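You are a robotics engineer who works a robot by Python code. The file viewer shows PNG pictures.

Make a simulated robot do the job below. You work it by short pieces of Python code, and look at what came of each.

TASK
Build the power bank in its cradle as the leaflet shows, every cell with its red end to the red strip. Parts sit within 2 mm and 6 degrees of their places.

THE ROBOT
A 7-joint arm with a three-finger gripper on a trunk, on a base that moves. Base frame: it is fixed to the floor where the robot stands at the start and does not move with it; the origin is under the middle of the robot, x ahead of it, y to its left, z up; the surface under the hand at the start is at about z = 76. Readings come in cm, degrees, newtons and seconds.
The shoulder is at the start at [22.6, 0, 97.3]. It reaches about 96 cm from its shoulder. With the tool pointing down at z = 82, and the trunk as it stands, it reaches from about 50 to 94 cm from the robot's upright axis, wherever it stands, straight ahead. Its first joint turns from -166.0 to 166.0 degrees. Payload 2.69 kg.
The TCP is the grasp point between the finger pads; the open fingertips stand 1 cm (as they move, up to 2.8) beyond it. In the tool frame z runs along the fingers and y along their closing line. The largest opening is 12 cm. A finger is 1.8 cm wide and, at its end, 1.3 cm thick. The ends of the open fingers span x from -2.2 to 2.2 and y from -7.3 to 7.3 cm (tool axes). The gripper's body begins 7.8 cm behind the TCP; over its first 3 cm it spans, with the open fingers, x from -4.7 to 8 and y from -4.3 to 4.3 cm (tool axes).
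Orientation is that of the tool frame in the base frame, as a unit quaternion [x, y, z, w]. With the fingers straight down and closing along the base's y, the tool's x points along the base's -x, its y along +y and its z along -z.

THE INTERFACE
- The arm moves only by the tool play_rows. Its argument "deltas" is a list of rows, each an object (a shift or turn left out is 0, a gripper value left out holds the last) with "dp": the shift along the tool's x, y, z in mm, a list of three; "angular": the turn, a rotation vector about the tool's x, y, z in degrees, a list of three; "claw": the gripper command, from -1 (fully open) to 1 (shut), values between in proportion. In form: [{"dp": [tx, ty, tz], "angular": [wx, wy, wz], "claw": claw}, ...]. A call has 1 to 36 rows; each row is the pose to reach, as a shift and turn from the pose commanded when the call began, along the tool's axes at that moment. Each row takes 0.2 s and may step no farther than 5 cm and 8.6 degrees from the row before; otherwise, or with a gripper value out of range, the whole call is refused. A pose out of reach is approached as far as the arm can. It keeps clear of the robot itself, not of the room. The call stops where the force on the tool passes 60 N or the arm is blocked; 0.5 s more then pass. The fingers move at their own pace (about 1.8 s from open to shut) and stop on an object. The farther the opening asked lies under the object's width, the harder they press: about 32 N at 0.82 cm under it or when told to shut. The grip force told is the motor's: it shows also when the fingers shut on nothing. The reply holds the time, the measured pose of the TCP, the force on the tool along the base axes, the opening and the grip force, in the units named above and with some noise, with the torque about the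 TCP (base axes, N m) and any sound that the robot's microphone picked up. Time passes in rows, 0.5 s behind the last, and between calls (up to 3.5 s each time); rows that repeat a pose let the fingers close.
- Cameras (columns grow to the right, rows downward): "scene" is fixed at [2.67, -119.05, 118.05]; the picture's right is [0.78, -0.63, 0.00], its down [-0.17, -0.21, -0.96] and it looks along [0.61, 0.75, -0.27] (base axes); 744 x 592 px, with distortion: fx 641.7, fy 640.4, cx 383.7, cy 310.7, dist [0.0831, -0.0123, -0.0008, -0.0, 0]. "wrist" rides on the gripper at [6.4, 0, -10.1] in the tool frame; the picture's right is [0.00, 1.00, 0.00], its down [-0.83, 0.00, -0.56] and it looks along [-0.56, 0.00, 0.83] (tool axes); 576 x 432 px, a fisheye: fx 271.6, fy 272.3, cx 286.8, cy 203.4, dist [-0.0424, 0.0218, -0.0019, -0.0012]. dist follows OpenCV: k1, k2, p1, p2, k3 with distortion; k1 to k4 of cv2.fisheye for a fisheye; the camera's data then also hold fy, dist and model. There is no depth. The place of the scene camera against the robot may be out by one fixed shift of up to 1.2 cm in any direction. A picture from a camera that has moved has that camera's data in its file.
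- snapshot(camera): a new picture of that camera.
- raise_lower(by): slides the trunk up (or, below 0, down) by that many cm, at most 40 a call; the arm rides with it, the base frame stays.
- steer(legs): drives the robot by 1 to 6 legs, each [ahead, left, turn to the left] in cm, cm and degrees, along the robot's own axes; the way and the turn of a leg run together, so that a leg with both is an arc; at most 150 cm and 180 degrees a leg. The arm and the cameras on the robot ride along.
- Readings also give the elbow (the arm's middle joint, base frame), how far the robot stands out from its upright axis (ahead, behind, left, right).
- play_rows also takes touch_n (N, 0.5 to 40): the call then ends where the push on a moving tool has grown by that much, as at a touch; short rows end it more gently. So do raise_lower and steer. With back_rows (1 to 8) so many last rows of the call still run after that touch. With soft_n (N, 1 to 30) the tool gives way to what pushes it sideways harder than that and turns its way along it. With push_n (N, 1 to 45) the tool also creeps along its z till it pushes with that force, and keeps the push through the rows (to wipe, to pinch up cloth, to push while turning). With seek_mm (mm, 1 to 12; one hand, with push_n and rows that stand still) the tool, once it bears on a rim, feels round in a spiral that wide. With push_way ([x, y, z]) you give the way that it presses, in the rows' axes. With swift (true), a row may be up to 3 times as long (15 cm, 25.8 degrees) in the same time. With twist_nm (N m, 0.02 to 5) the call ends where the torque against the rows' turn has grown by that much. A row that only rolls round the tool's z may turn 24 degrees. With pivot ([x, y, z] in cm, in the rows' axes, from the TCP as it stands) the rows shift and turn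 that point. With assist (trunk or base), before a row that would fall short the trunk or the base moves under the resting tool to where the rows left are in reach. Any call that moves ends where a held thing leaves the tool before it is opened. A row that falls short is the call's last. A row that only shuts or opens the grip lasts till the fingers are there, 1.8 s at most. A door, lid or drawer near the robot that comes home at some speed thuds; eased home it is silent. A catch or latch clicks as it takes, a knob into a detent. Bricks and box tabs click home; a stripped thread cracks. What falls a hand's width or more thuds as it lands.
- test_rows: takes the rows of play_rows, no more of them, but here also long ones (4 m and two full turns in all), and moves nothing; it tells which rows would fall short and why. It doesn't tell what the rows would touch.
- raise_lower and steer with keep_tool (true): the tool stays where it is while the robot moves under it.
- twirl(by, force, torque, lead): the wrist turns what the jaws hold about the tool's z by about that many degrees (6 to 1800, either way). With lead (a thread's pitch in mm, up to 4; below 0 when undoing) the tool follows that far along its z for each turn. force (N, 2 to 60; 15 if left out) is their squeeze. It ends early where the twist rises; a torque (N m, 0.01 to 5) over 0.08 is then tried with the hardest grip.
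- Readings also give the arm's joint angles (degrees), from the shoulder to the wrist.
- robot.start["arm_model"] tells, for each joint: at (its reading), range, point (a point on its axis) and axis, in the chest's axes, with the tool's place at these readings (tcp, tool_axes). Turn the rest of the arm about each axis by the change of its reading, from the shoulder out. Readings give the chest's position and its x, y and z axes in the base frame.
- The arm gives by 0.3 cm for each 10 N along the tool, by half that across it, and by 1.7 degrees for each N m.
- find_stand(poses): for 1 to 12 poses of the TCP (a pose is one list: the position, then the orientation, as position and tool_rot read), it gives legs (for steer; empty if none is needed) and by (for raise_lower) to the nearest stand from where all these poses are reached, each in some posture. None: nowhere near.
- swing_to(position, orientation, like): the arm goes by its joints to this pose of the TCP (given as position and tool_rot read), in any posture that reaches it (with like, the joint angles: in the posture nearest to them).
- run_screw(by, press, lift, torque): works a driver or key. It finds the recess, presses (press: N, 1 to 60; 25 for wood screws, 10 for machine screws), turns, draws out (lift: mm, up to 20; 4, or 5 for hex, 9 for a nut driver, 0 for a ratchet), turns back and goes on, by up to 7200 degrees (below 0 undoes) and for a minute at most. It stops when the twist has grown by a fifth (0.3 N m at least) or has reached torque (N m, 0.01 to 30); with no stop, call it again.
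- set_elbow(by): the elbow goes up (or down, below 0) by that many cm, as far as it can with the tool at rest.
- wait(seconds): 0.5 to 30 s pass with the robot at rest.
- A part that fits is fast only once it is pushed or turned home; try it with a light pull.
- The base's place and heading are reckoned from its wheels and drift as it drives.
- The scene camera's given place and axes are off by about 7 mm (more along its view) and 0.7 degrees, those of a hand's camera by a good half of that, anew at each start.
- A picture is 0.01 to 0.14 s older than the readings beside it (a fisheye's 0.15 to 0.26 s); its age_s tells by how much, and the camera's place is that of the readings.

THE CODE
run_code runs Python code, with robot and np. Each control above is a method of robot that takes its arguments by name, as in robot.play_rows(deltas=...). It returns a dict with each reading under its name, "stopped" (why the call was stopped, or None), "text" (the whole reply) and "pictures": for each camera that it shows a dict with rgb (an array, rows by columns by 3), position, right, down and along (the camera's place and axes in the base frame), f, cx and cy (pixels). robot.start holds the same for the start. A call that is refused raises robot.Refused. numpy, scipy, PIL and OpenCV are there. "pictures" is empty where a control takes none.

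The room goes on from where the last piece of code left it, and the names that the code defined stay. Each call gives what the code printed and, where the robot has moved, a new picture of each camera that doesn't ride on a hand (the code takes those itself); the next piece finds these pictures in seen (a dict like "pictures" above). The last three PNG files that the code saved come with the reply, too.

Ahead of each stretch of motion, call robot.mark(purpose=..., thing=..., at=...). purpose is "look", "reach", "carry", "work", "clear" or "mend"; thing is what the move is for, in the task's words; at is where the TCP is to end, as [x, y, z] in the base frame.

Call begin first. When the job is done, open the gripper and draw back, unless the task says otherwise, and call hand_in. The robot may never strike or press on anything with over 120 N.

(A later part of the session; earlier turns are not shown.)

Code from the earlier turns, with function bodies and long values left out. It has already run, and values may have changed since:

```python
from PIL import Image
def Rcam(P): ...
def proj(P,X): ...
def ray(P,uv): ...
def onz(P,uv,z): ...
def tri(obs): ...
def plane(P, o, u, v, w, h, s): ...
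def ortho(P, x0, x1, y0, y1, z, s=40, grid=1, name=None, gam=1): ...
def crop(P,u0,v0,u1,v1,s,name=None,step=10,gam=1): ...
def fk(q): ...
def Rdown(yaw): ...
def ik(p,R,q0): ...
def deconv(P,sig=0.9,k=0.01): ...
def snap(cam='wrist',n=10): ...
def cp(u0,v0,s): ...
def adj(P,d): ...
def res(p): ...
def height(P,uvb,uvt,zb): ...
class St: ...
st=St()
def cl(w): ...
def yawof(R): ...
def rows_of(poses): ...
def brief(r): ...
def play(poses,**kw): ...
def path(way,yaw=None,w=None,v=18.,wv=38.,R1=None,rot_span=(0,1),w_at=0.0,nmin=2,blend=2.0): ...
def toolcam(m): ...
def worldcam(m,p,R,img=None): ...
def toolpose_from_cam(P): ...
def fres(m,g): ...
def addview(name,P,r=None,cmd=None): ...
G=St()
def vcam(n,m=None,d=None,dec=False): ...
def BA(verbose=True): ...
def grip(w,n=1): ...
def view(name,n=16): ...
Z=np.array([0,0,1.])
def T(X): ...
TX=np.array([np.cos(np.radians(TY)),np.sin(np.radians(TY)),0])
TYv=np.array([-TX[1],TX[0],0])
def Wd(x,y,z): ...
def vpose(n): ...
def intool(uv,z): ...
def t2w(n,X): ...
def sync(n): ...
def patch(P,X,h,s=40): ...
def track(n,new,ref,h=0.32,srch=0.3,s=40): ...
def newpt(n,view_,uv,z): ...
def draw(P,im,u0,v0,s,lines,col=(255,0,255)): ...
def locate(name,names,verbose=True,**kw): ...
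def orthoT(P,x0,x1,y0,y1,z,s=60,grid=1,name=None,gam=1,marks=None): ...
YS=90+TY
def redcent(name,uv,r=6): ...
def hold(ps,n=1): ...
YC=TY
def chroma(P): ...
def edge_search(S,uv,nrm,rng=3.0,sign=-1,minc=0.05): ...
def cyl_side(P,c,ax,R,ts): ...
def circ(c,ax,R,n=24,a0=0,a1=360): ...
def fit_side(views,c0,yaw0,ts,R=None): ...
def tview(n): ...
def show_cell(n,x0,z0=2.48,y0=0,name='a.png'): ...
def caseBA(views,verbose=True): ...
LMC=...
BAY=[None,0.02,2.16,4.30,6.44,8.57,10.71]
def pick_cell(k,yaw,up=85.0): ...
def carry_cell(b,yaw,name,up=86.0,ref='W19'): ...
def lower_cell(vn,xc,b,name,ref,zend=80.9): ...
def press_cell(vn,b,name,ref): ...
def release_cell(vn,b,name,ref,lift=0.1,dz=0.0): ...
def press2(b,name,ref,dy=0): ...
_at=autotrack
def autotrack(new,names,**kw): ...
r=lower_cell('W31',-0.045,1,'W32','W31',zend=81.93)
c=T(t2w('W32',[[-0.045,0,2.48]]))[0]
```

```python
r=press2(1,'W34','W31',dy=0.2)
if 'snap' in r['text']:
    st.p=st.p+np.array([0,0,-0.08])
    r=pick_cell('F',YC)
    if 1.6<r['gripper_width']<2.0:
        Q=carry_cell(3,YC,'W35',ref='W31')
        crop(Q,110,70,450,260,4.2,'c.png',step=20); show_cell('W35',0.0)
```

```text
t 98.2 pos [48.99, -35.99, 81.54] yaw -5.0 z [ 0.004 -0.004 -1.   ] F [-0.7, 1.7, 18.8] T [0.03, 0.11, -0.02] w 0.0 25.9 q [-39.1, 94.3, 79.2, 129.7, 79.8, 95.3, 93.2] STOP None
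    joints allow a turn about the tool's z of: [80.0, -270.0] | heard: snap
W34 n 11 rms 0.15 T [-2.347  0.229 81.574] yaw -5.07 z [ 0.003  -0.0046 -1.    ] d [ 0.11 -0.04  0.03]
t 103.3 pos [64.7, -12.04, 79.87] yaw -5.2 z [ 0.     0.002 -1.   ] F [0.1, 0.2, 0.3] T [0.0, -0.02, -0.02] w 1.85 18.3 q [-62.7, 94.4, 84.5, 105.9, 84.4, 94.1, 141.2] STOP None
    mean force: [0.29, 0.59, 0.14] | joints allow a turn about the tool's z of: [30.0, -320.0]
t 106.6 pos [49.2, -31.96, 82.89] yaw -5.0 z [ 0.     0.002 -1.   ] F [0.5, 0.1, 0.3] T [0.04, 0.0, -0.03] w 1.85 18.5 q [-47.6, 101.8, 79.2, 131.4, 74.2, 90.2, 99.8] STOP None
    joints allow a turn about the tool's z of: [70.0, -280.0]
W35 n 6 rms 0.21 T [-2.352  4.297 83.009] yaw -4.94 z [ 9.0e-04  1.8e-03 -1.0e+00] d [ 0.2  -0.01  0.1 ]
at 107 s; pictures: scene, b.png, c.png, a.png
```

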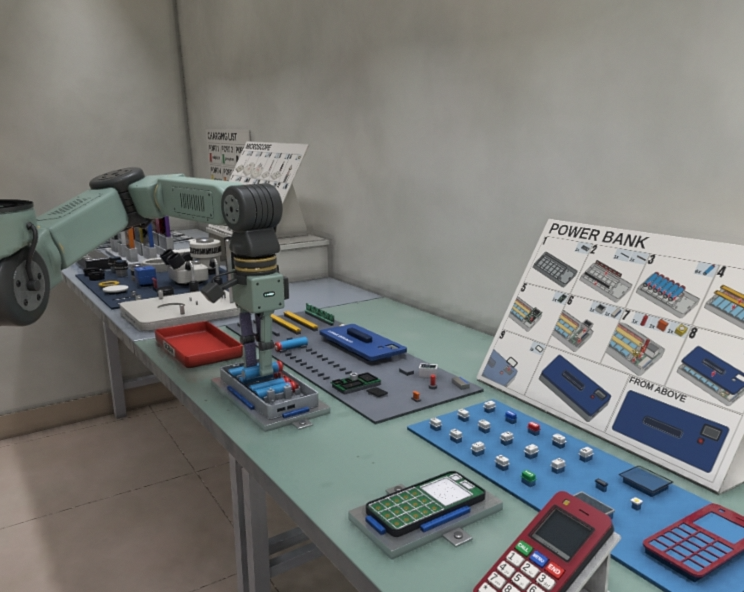

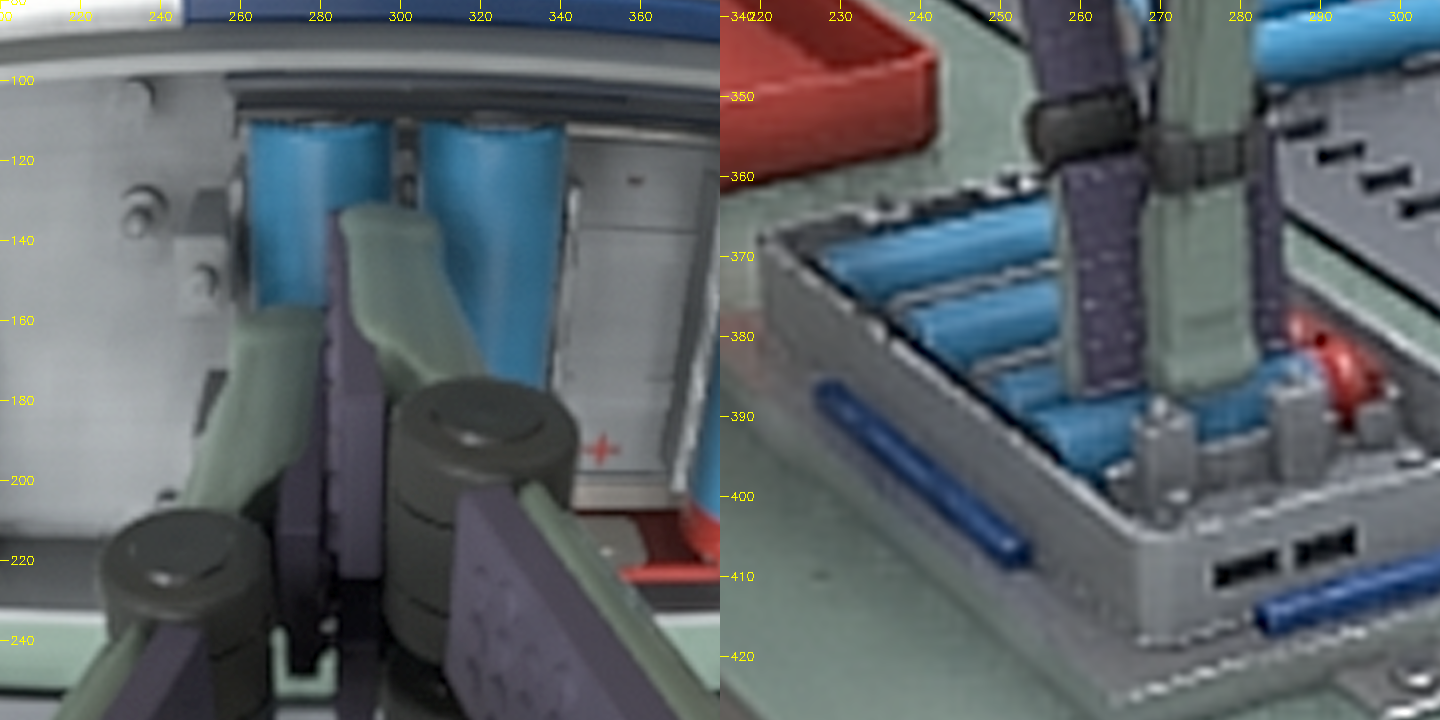

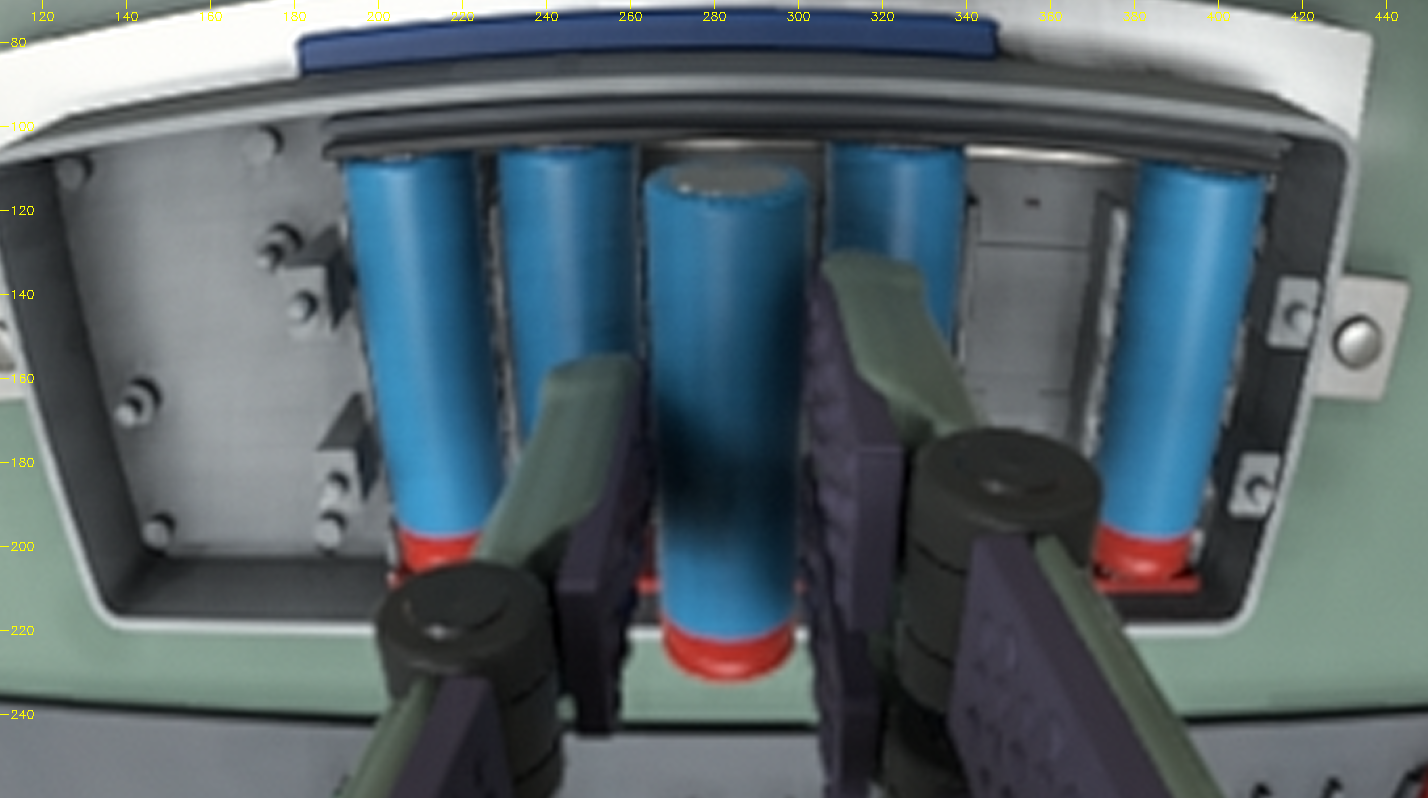

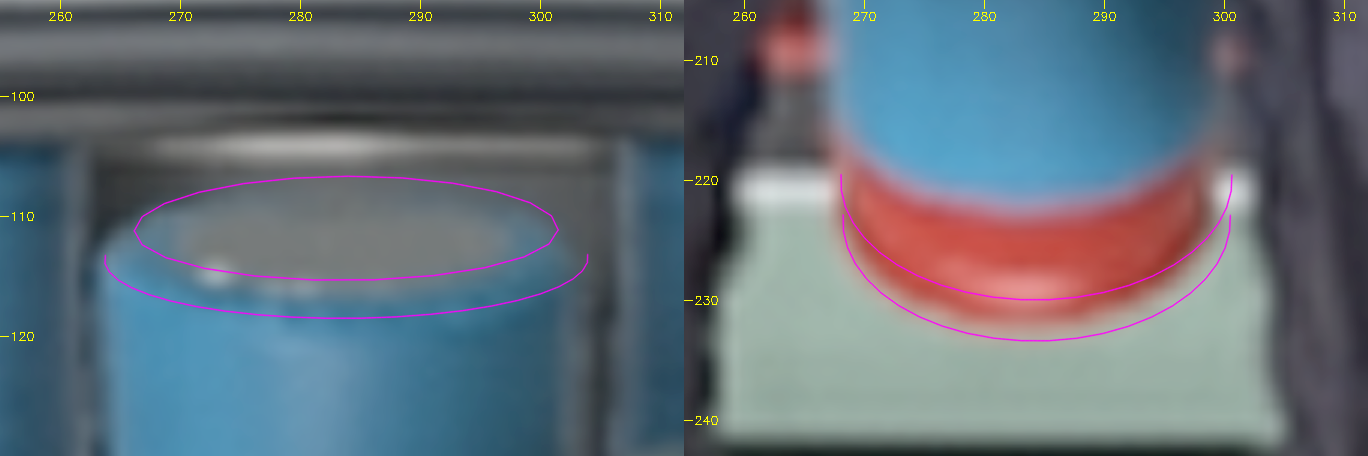

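```python
locate('W35',LMC,ref='W19')
r=lower_cell('W35',-0.065,3,'W36','W35',zend=81.82)
c=T(t2w('W36',[[-0.065,0,2.62]]))[0]; print(c)
if abs(c[0]+2.255)<0.05 and r['force'][2]<2 and not r['stopped']:
    release_cell('W36',3,'W37','W35',lift=0.0)
```

```text
W35 n 11 rms 0.26 T [-2.352  4.277 83.015] yaw -5.03 z [ 0.0022  0.0028 -1.    ] d [ 0.2  -0.03  0.1 ]
shift 0.027 0.016
t 108.9 pos [49.47, -32.0, 81.87] yaw -5.2 z [ 0.     0.002 -1.   ] F [-0.9, 0.6, 0.0] T [-0.02, 0.02, 0.0] w 1.85 18.0 q [-47.5, 101.1, 80.7, 131.7, 75.7, 89.5, 99.7] STOP stopped in row 8: the force on the tool changed by as much as was asked; the commanded pose now lies on the row's line, as far along as the tool got
    joints allow a turn about the tool's z of: [70.0, -280.0] | stopped in row 8: the force on the tool changed by as much as was asked; the commanded pose now lies on the row's line, as far along as the tool got
W36 n 11 rms 0.27 T [-2.268  4.236 81.789] yaw -5.13 z [ 9.0e-04  1.4e-03 -1.0e+00] d [ 0.1  -0.01 -0.03]
[-2.2    4.24  79.169]
at 109 s; pictures: scene, a.png
```

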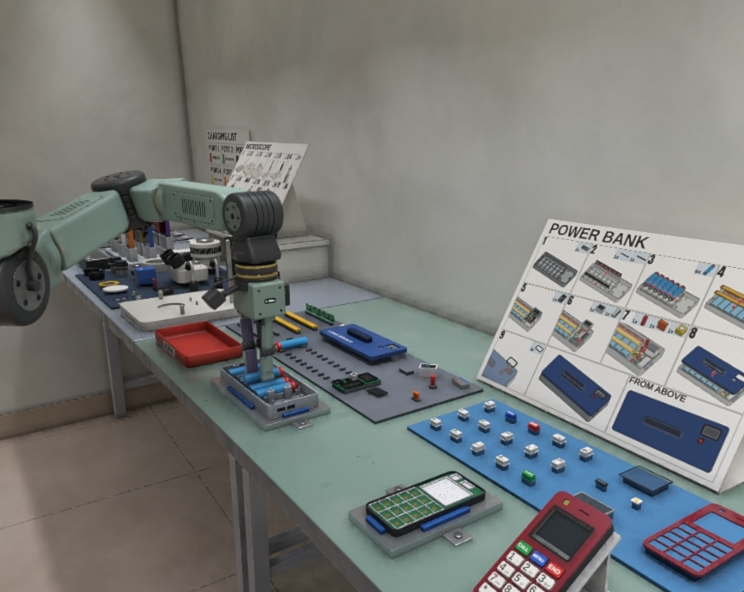

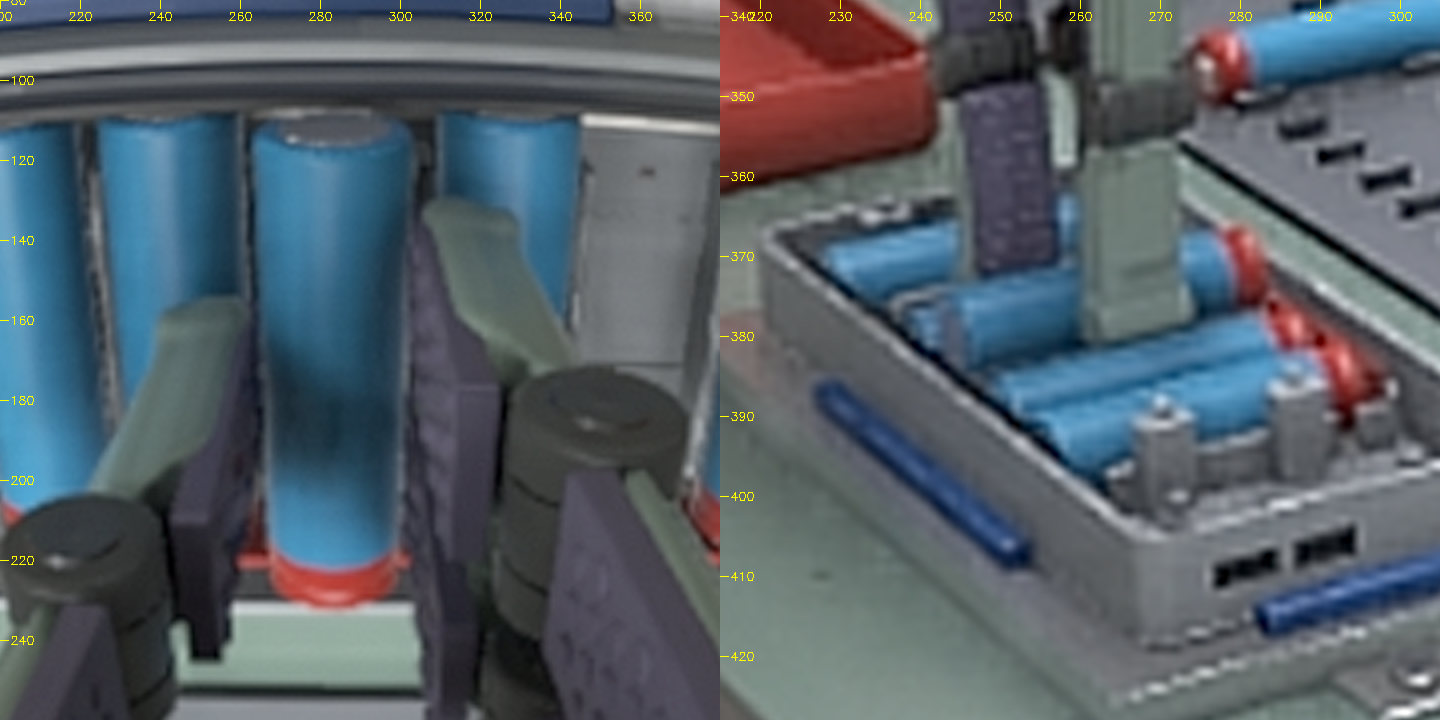

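```python
def release_cell(vn,b,name,ref,lift=0.1,dz=0.0,dx=0.0):
    sync(vn); st.p[2]-=dz; R1=st.R; s=st.p+(lift+dz)*Z+(BAY[b]-T(st.p)[0][1])*TYv+dx*TX
    robot.mark(purpose='work',thing='cell',at=[float(v) for v in Wd(-2.27,BAY[b],81.65)])
    a=Wd(-2.27,BAY[b],82.75)
    play([(s,R1,None),(s,R1,None),(s,R1,cl(2.3)),(s+(a-s)*0.4,R1,None),(a,R1,None),(a,R1,None)])
    view(name,16); locate(name,LMC,ref=ref); Q=vcam(name,dec=True)
    S3=snap('scene',12); A=crop(Q,200,80,380,260,4,step=20,gam=0.8); B=crop(deconv(S3,0.7,0.015),215,338,305,428,8,gam=0.8)
    Image.fromarray(np.hstack([A,B])).save('a.png')
release_cell('W36',3,'W37','W35',lift=0.08,dx=-0.06)
```

```text
t 111.0 pos [49.42, -31.98, 82.95] yaw -5.2 z [ 0.     0.002 -1.   ] F [0.8, 0.0, -0.4] T [0.02, -0.02, 0.0] w 2.36 0.0 q [-47.8, 101.7, 79.3, 131.4, 74.4, 90.2, 100.0] STOP None
    joints allow a turn about the tool's z of: [70.0, -280.0]
W37 n 11 rms 0.26 T [-2.299  4.36  82.679] yaw -5.05 z [ 0.0023  0.0024 -1.    ] d [ 0.07  0.02 -0.23]
at 111 s; pictures: scene, a.png
```

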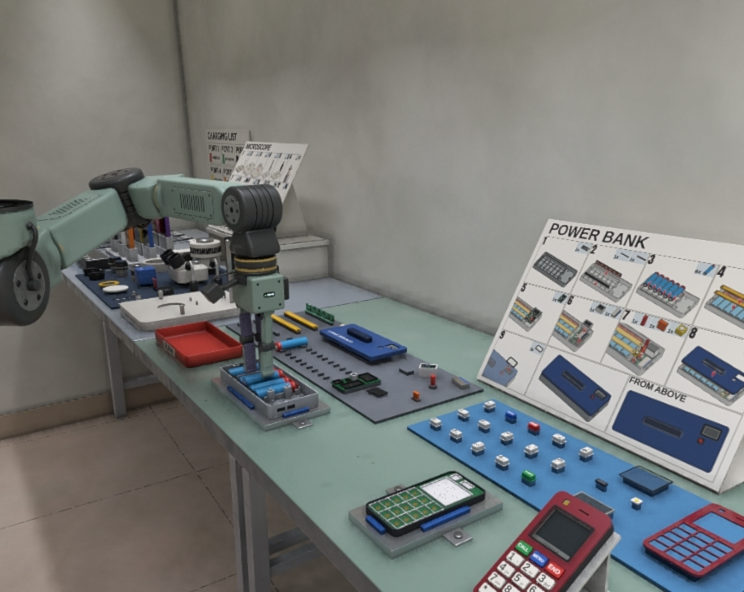

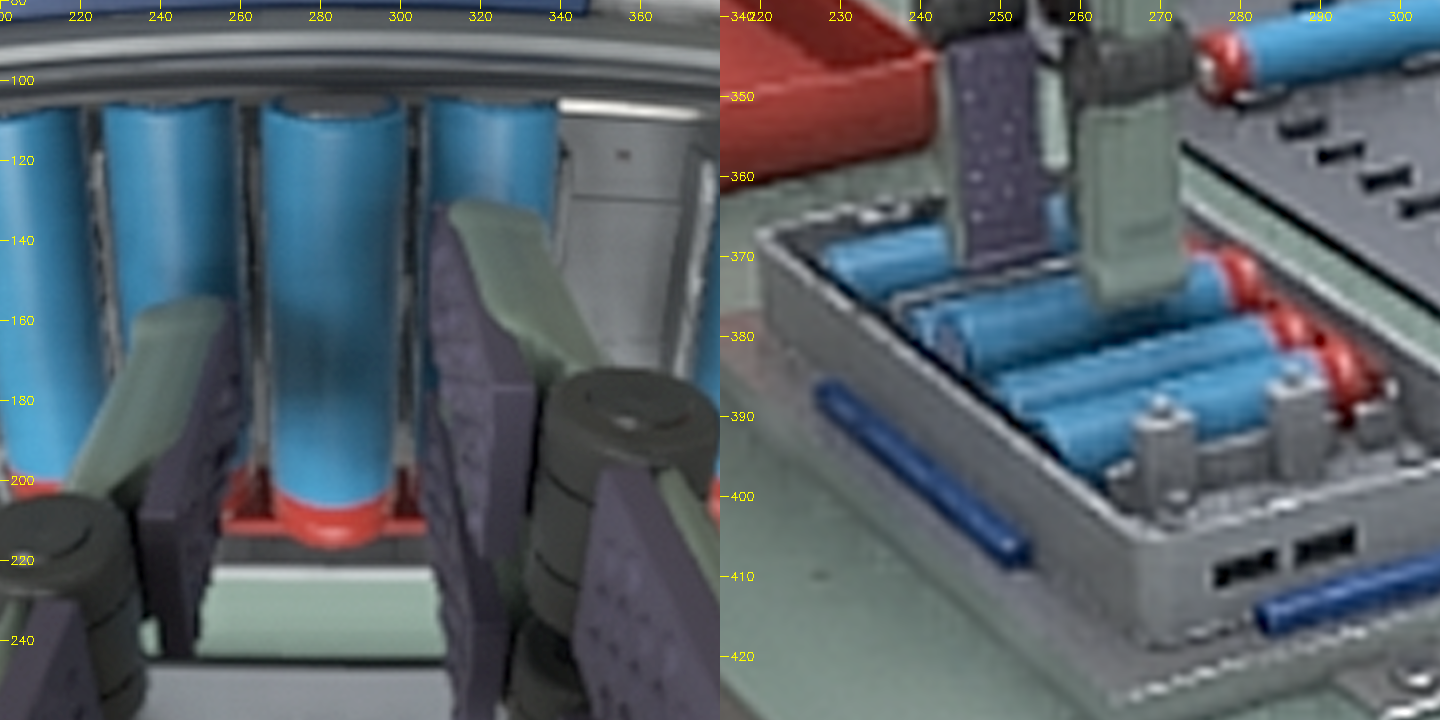

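```python
st.p=st.p+np.array([0,0,0.0])
a=st.p-0.05*TYv; R1=st.R
r=play([(st.p,R1,cl(0.15))]+[(a-Z*d,R1,None) for d in (0.2,0.5,0.8,1.1,1.35,1.6,1.8,1.9)],touch_n=28)
view('W38',12); locate('W38',LMC,ref='W35')
if 'snap' in r['text']:
    st.p=st.p+np.array([0,0,0.12])
    r=pick_cell('E',YC)
    if 1.6<r['gripper_width']<2.0:
        Q=carry_cell(5,YC+180,'W39',ref='W24'); locate('W39',LMC,ref='W24')
        crop(Q,140,70,480,260,4.2,'c.png',step=20); show_cell('W39',0.0)
```

```text
t 113.6 pos [49.37, -32.05, 81.58] yaw -5.0 z [ 0.006 -0.    -1.   ] F [-0.3, 0.3, 17.8] T [0.01, 0.11, 0.02] w 0.0 25.7 q [-47.4, 100.9, 81.2, 131.8, 76.2, 89.2, 99.7] STOP None
    joints allow a turn about the tool's z of: [70.0, -280.0] | heard: snap
W38 n 12 rms 0.33 T [-2.285  4.226 81.571] yaw -5.08 z [ 0.0049  0.001  -1.    ] d [ 0.13 -0.04 -0.01]
t 118.1 pos [64.23, -16.17, 79.81] yaw -5.3 z [ 0.002  0.004 -1.   ] F [0.0, 0.2, 0.5] T [0.03, 0.03, -0.02] w 1.83 15.7 q [-58.7, 95.0, 84.9, 107.7, 83.8, 93.4, 135.5] STOP None
    mean force: [-0.06, 0.65, 0.38] | joints allow a turn about the tool's z of: [30.0, -310.0]
t 124.8 pos [49.89, -27.63, 82.82] yaw 174.6 z [-0.002  0.    -1.   ] F [-0.7, -0.3, 0.0] T [-0.01, 0.0, -0.03] w 1.83 16.1 q [-56.4, 107.8, 81.5, 132.7, 71.2, 84.1, -71.6] STOP None
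    joints allow a turn about the tool's z of: [250.0, -100.0]
W39 n 8 rms 0.14 T [-2.286  8.426 82.743] yaw 174.75 z [-1.3e-03  9.0e-04 -1.0e+00] d [ 0.02 -0.19 -0.09]
W39 n 8 rms 0.15 T [-2.287  8.427 82.741] yaw 174.75 z [-1.4e-03  8.0e-04 -1.0e+00] d [ 0.02 -0.18 -0.09]
at 125 s; pictures: scene, c.png, a.png
```

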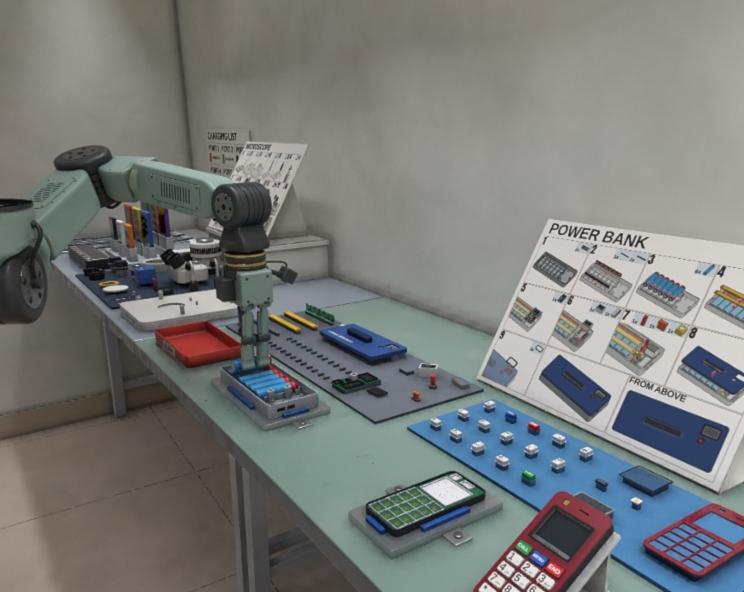

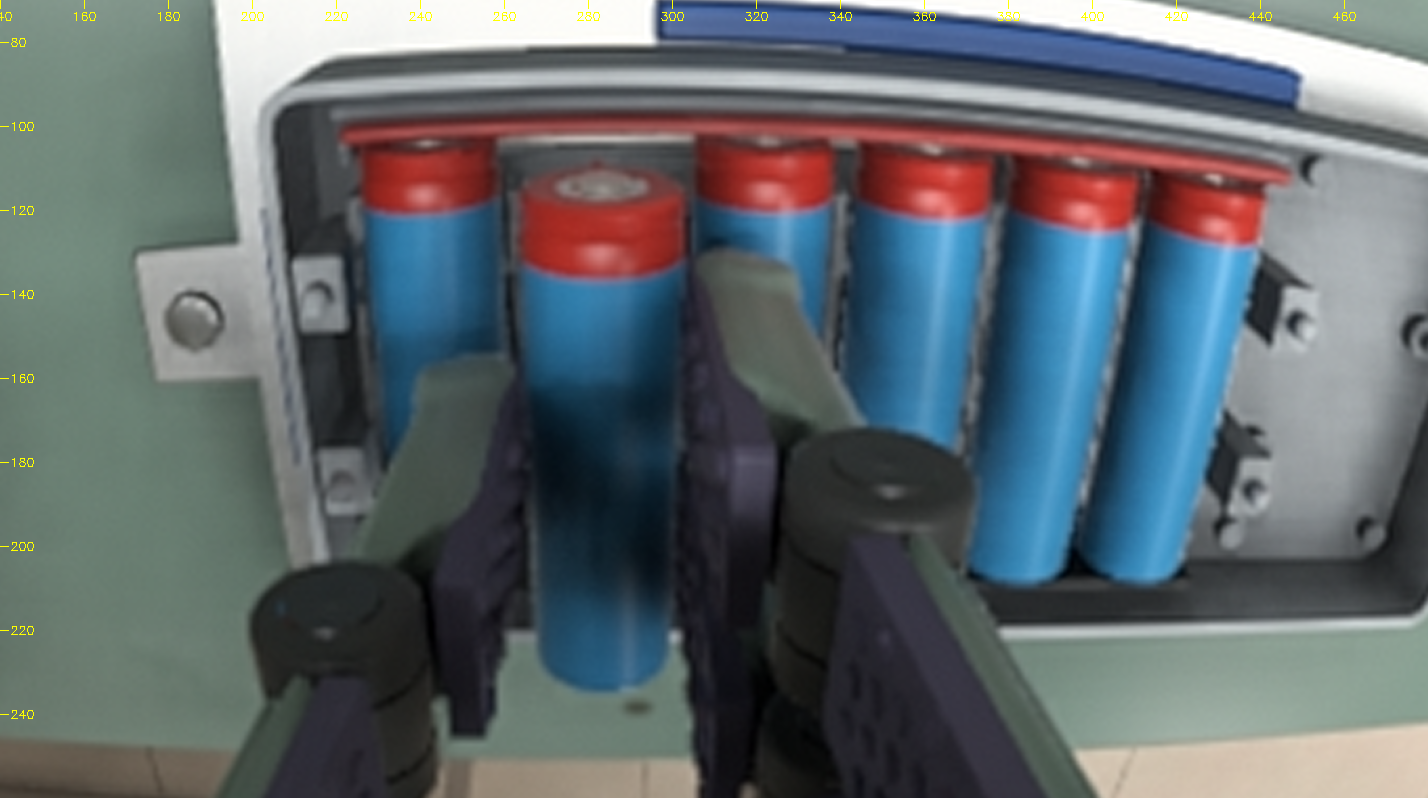

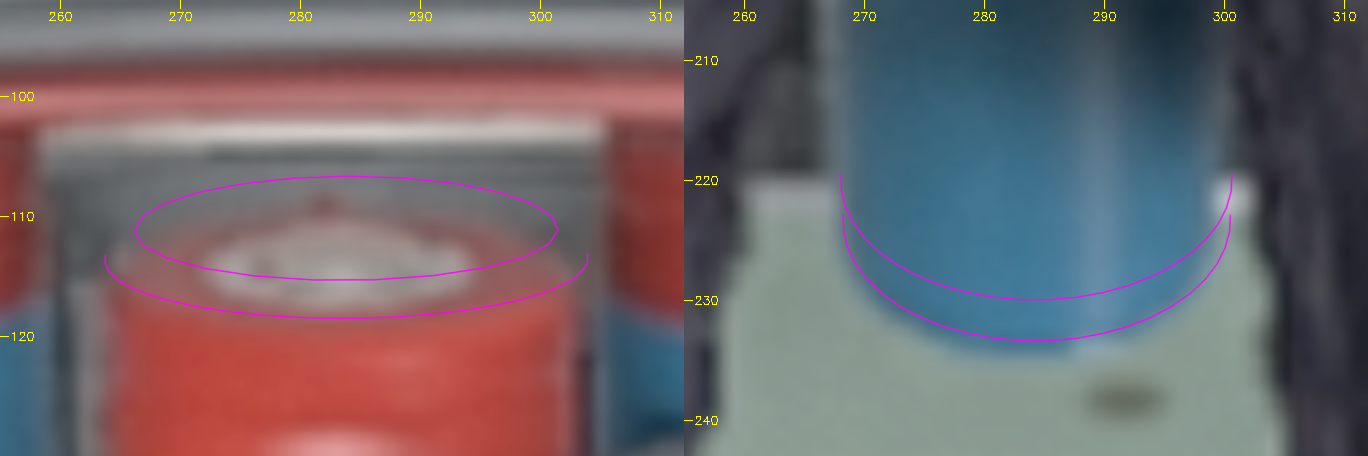

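```python
r=lower_cell('W39',-0.07,5,'W40','W39',zend=81.85)
c=T(t2w('W40',[[-0.07,0,2.48]]))[0]; print(c)
if abs(c[0]+2.255)<0.1 and r['force'][2]<2:
    release_cell('W40',5,'W41','W39',lift=0.06 if r['stopped'] else 0.0,dx=float(-2.255-c[0]))
```

```text
shift 0.106 0.141
t 126.6 pos [49.95, -27.58, 81.95] yaw 174.6 z [-0.002  0.    -1.   ] F [-0.8, 0.1, -0.5] T [0.01, 0.0, 0.0] w 1.83 15.8 q [-56.5, 107.3, 82.8, 132.9, 72.4, 83.5, -71.4] STOP None
    joints allow a turn about the tool's z of: [250.0, -100.0]
W40 n 8 rms 0.14 T [-2.198  8.663 81.955] yaw 174.75 z [-1.4e-03  8.0e-04 -1.0e+00] d [-0.02 -0.06  0.02]
[-2.271  8.665 79.475]
t 128.2 pos [49.96, -27.67, 82.76] yaw 174.6 z [ 0. -0. -1.] F [1.0, -0.6, 1.0] T [-0.01, 0.01, 0.01] w 2.35 0.0 q [-56.6, 107.8, 81.6, 132.7, 71.3, 84.0, -71.3] STOP None
    joints allow a turn about the tool's z of: [250.0, -100.0]
W41 n 8 rms 0.17 T [-2.249  8.549 82.582] yaw 174.70 z [ 3.e-04  6.e-04 -1.e+00] d [ 0.06 -0.09 -0.22]
at 128 s; pictures: scene, a.png
```

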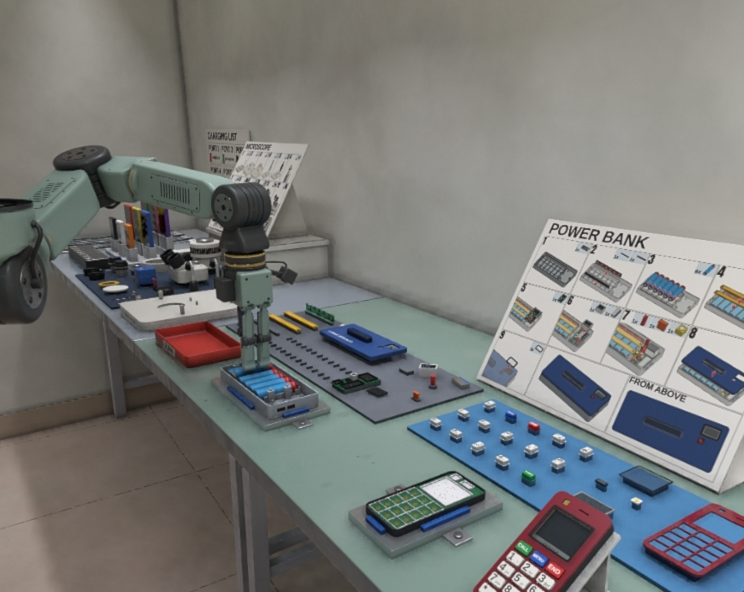

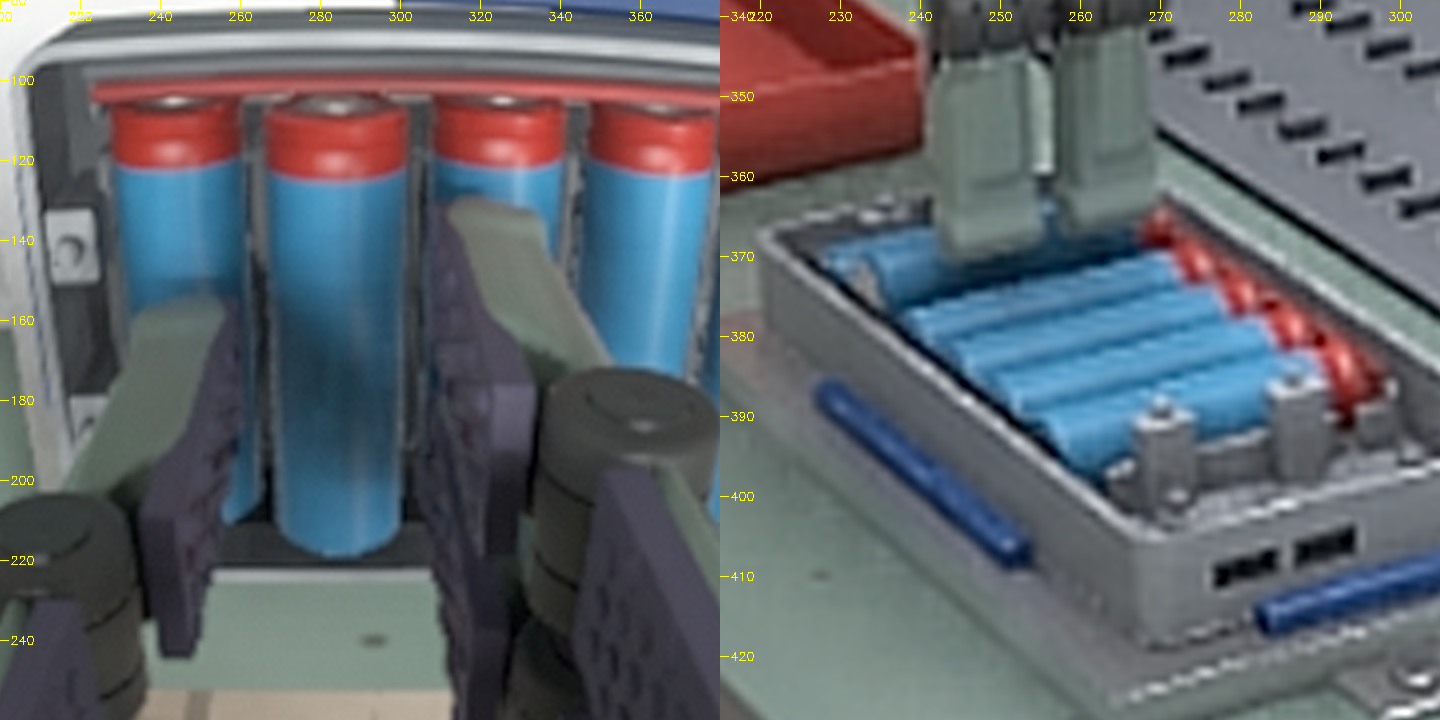

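```python
a=st.p.copy(); R1=st.R
r=play([(st.p,R1,cl(0.15))]+[(a-Z*d,R1,None) for d in (0.2,0.5,0.8,1.05,1.3,1.5,1.7,1.8)],touch_n=28)
view('W42',12); locate('W42',LMC,ref='W39')
print({n:T(G.X[n])[0] for n in ('y1a','y1b','y2a','y2b','led')})
if 'snap' in r['text']:
    c=T((G.X['y1a']+G.X['y1b'])/2)[0]
    robot.mark(purpose='reach',thing='yellow bar',at=[float(v) for v in Wd(c[0],c[1],79.7)])
    s=st.p.copy(); s[2]=86
    r=play(hold(path([s,Wd(c[0],c[1],86),Wd(c[0],c[1],81.8)],yaw=YS,R1=Rdown(YS),w=2.3,w_at=0.12,rot_span=(0.1,0.88),blend=3,v=16),2))
    view('W43',20); locate('W43',['y1a','y1b','y2a','y2b','led'],ref='W9'); Q=vcam('W43',dec=True)
    crop(Q,90,0,400,290,4,'a.png',step=20)
```

```text
t 130.6 pos [49.91, -27.76, 81.66] yaw 174.6 z [ 0.     0.004 -1.   ] F [-0.1, 1.5, 17.6] T [0.07, 0.08, -0.04] w 0.0 26.0 q [-56.2, 107.2, 83.5, 133.2, 73.1, 83.0, -71.8] STOP None
    joints allow a turn about the tool's z of: [250.0, -100.0] | heard: snap
W42 n 9 rms 0.20 T [-2.256  8.532 81.553] yaw 174.68 z [ 0.0022  0.0019 -1.    ] d [ 0.09 -0.07 -0.09]
{'y1a': array([16.559, 42.568, 77.264]), 'y1b': array([16.535, 28.957, 77.263]), 'y2a': array([20.576, 42.564, 77.265]), 'y2b': array([20.551, 28.957, 77.262]), 'led': array([25.827, 26.408, 77.22 ])}
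t 134.9 pos [71.15, -2.34, 81.9] yaw 84.8 z [ 0.  0. -1.] F [0.1, 0.1, 0.0] T [0.03, 0.02, 0.04] w 2.28 0.1 q [-60.8, 96.3, 85.0, 84.7, 84.1, 95.7, 70.5] STOP None
    mean force: [0.08, -0.57, 0.04] | joints allow a turn about the tool's z of: [100.0, -250.0]
W43 n 3 rms 0.04 T [16.608 35.843 81.842] yaw 84.94 z [-0.0012 -0.001  -1.    ] d [-0.03  0.03 -0.05]
at 135 s; pictures: scene, a.png
```

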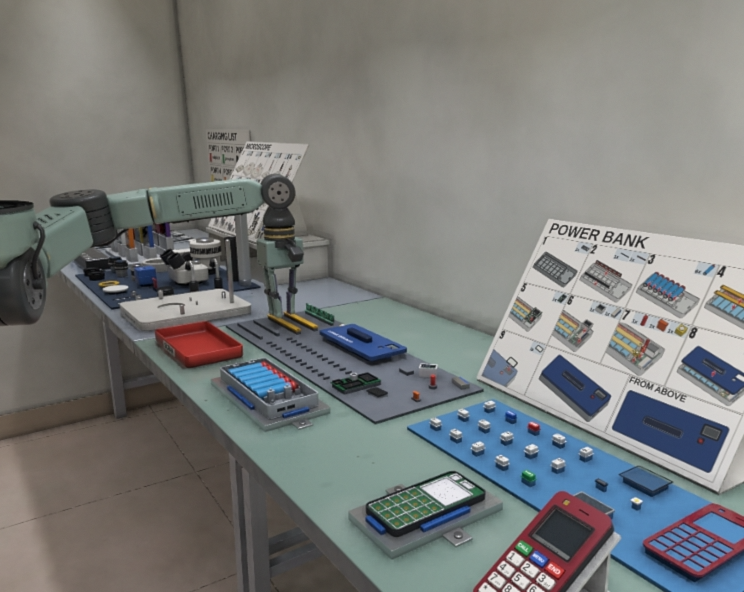

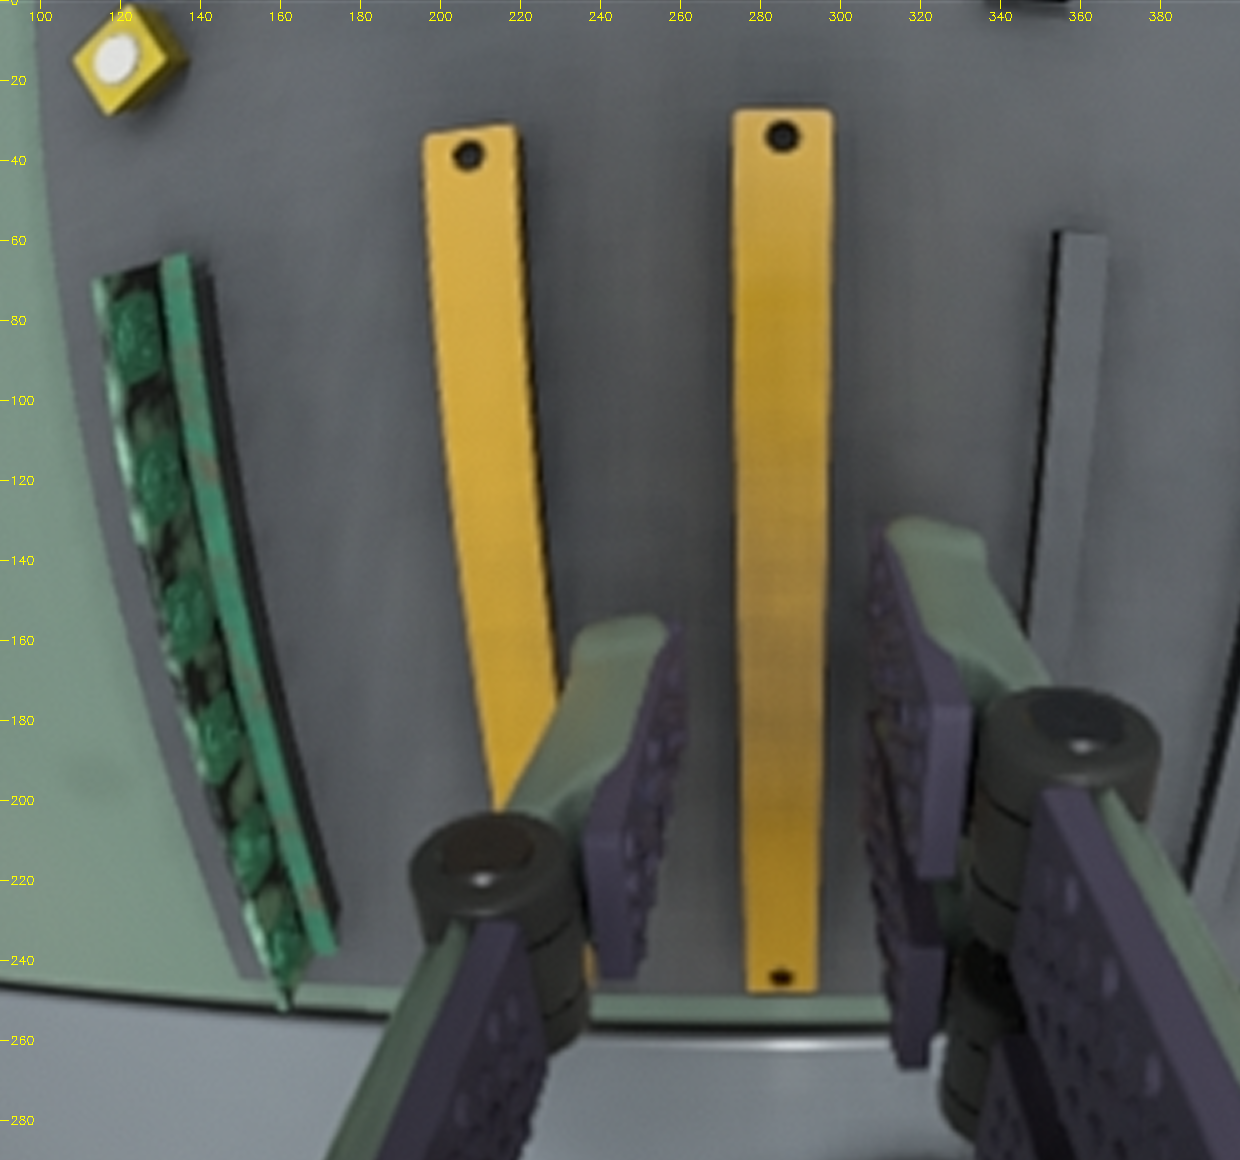

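```python
A=orthoT(vcam('W3',dec=True),18.5,22,27.5,33.5,77.265,s=110,gam=0.5); B=orthoT(vcam('W2',dec=True),18.5,22,27.5,33.5,77.265,s=110,gam=0.5)
Cc=orthoT(vcam('W43',dec=True),15,18.5,27.5,33.5,77.265,s=110,gam=0.7); D=orthoT(vcam('W43',dec=True),15,18.5,38,44,77.265,s=110,gam=0.7)
Image.fromarray(np.vstack([np.hstack([A,B]),np.hstack([Cc,D])])).save('a.png')
print(T(vcam('W3')['position']),T(vcam('W2')['position']))
crop(vcam('W39',dec=True),200,120,240,200,12,'b.png')
```

```text
[[ 8.969 29.632 90.786]] [[ 8.439 29.18  95.526]]
at 135 s; pictures: a.png, b.png
```

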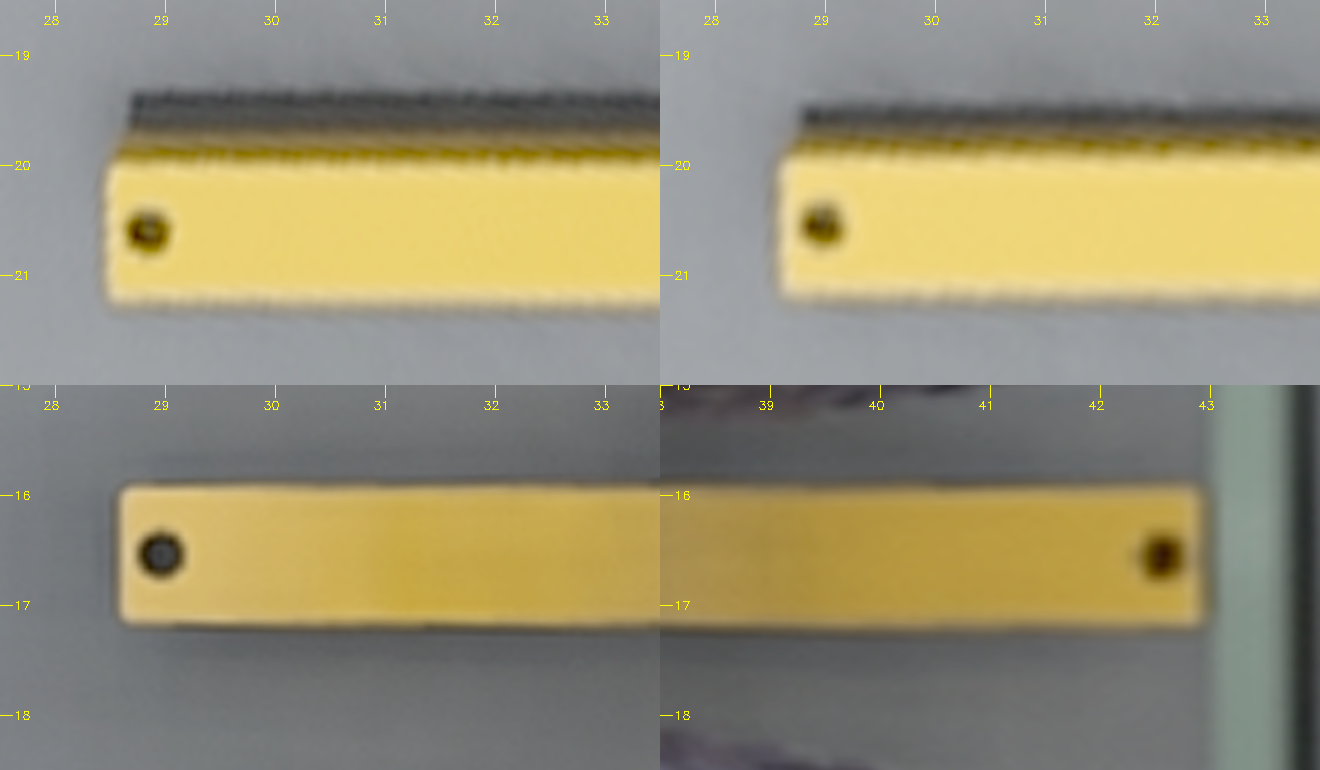

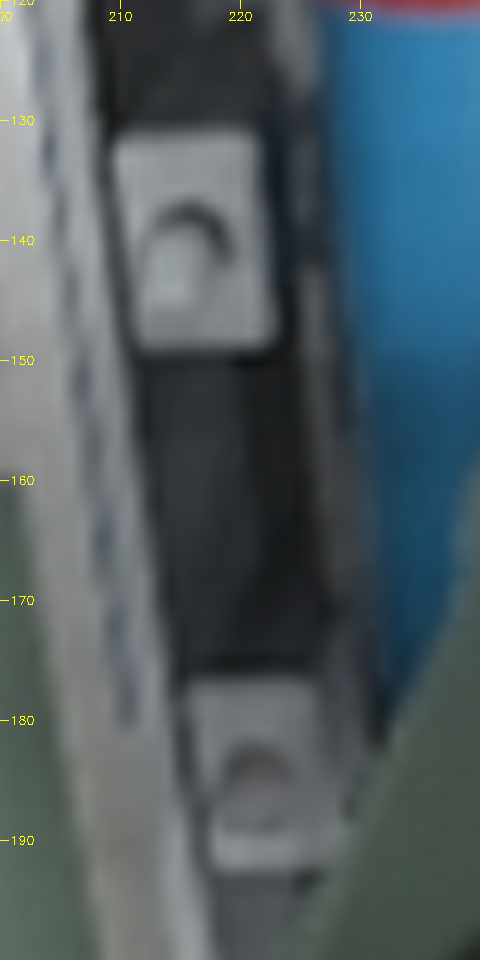

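```python
sync('W43')
ps=hold(path([Wd(16.55,35.76,79.73)],yaw=YS+0.0,R1=Rdown(YS-0.05),v=5)); ps+=[(ps[-1][0],ps[-1][1],1.0)]
r=play(ps)
view('W44',12); locate('W44',['y2a','y2b','led'],ref='W43')
if 1.0<r['gripper_width']<1.4:
    robot.mark(purpose='carry',thing='yellow bar',at=[float(v) for v in Wd(-0.88,5.33,81.75)])
    r=play(hold(path([Wd(16.55,35.76,86),Wd(-0.88,5.33,86),Wd(-0.88,5.33,82.8)],blend=3.5,v=16),2))
    view('W45',20); locate('W45',LMC,ref='W4'); Q=vcam('W45',dec=True)
    crop(Q,200,0,440,290,4,'a.png',step=20)
```

```text
t 136.8 pos [70.97, -2.28, 79.77] yaw 84.7 z [ 0.002  0.007 -1.   ] F [0.3, 0.1, -0.4] T [0.03, -0.01, 0.0] w 1.19 31.9 q [-61.4, 95.0, 86.5, 86.2, 85.7, 93.9, 69.8] STOP None
    mean force: [-0.22, -0.02, 0.05] | joints allow a turn about the tool's z of: [100.0, -240.0]
W44 n 2 rms 0.07 T [16.46  35.856 79.757] yaw 84.96 z [ 0.0014  0.0066 -1.    ] d [ 0.02  0.07 -0.05]
t 140.7 pos [50.99, -31.11, 82.6] yaw 84.9 z [ 0.002  0.004 -1.   ] F [0.1, 0.3, -0.9] T [-0.02, -0.02, 0.02] w 1.19 31.7 q [-49.0, 103.2, 80.6, 129.3, 73.9, 88.9, 13.6] STOP None
    mean force: [0.19, -0.01, 0.09] | joints allow a turn about the tool's z of: [160.0, -190.0]
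W45 n 4 rms 0.24 T [-0.968  5.293 82.573] yaw 84.84 z [ 7.0e-04  2.3e-03 -1.0e+00] d [-0.07 -0.01 -0.1 ]
at 141 s; pictures: scene, a.png
```

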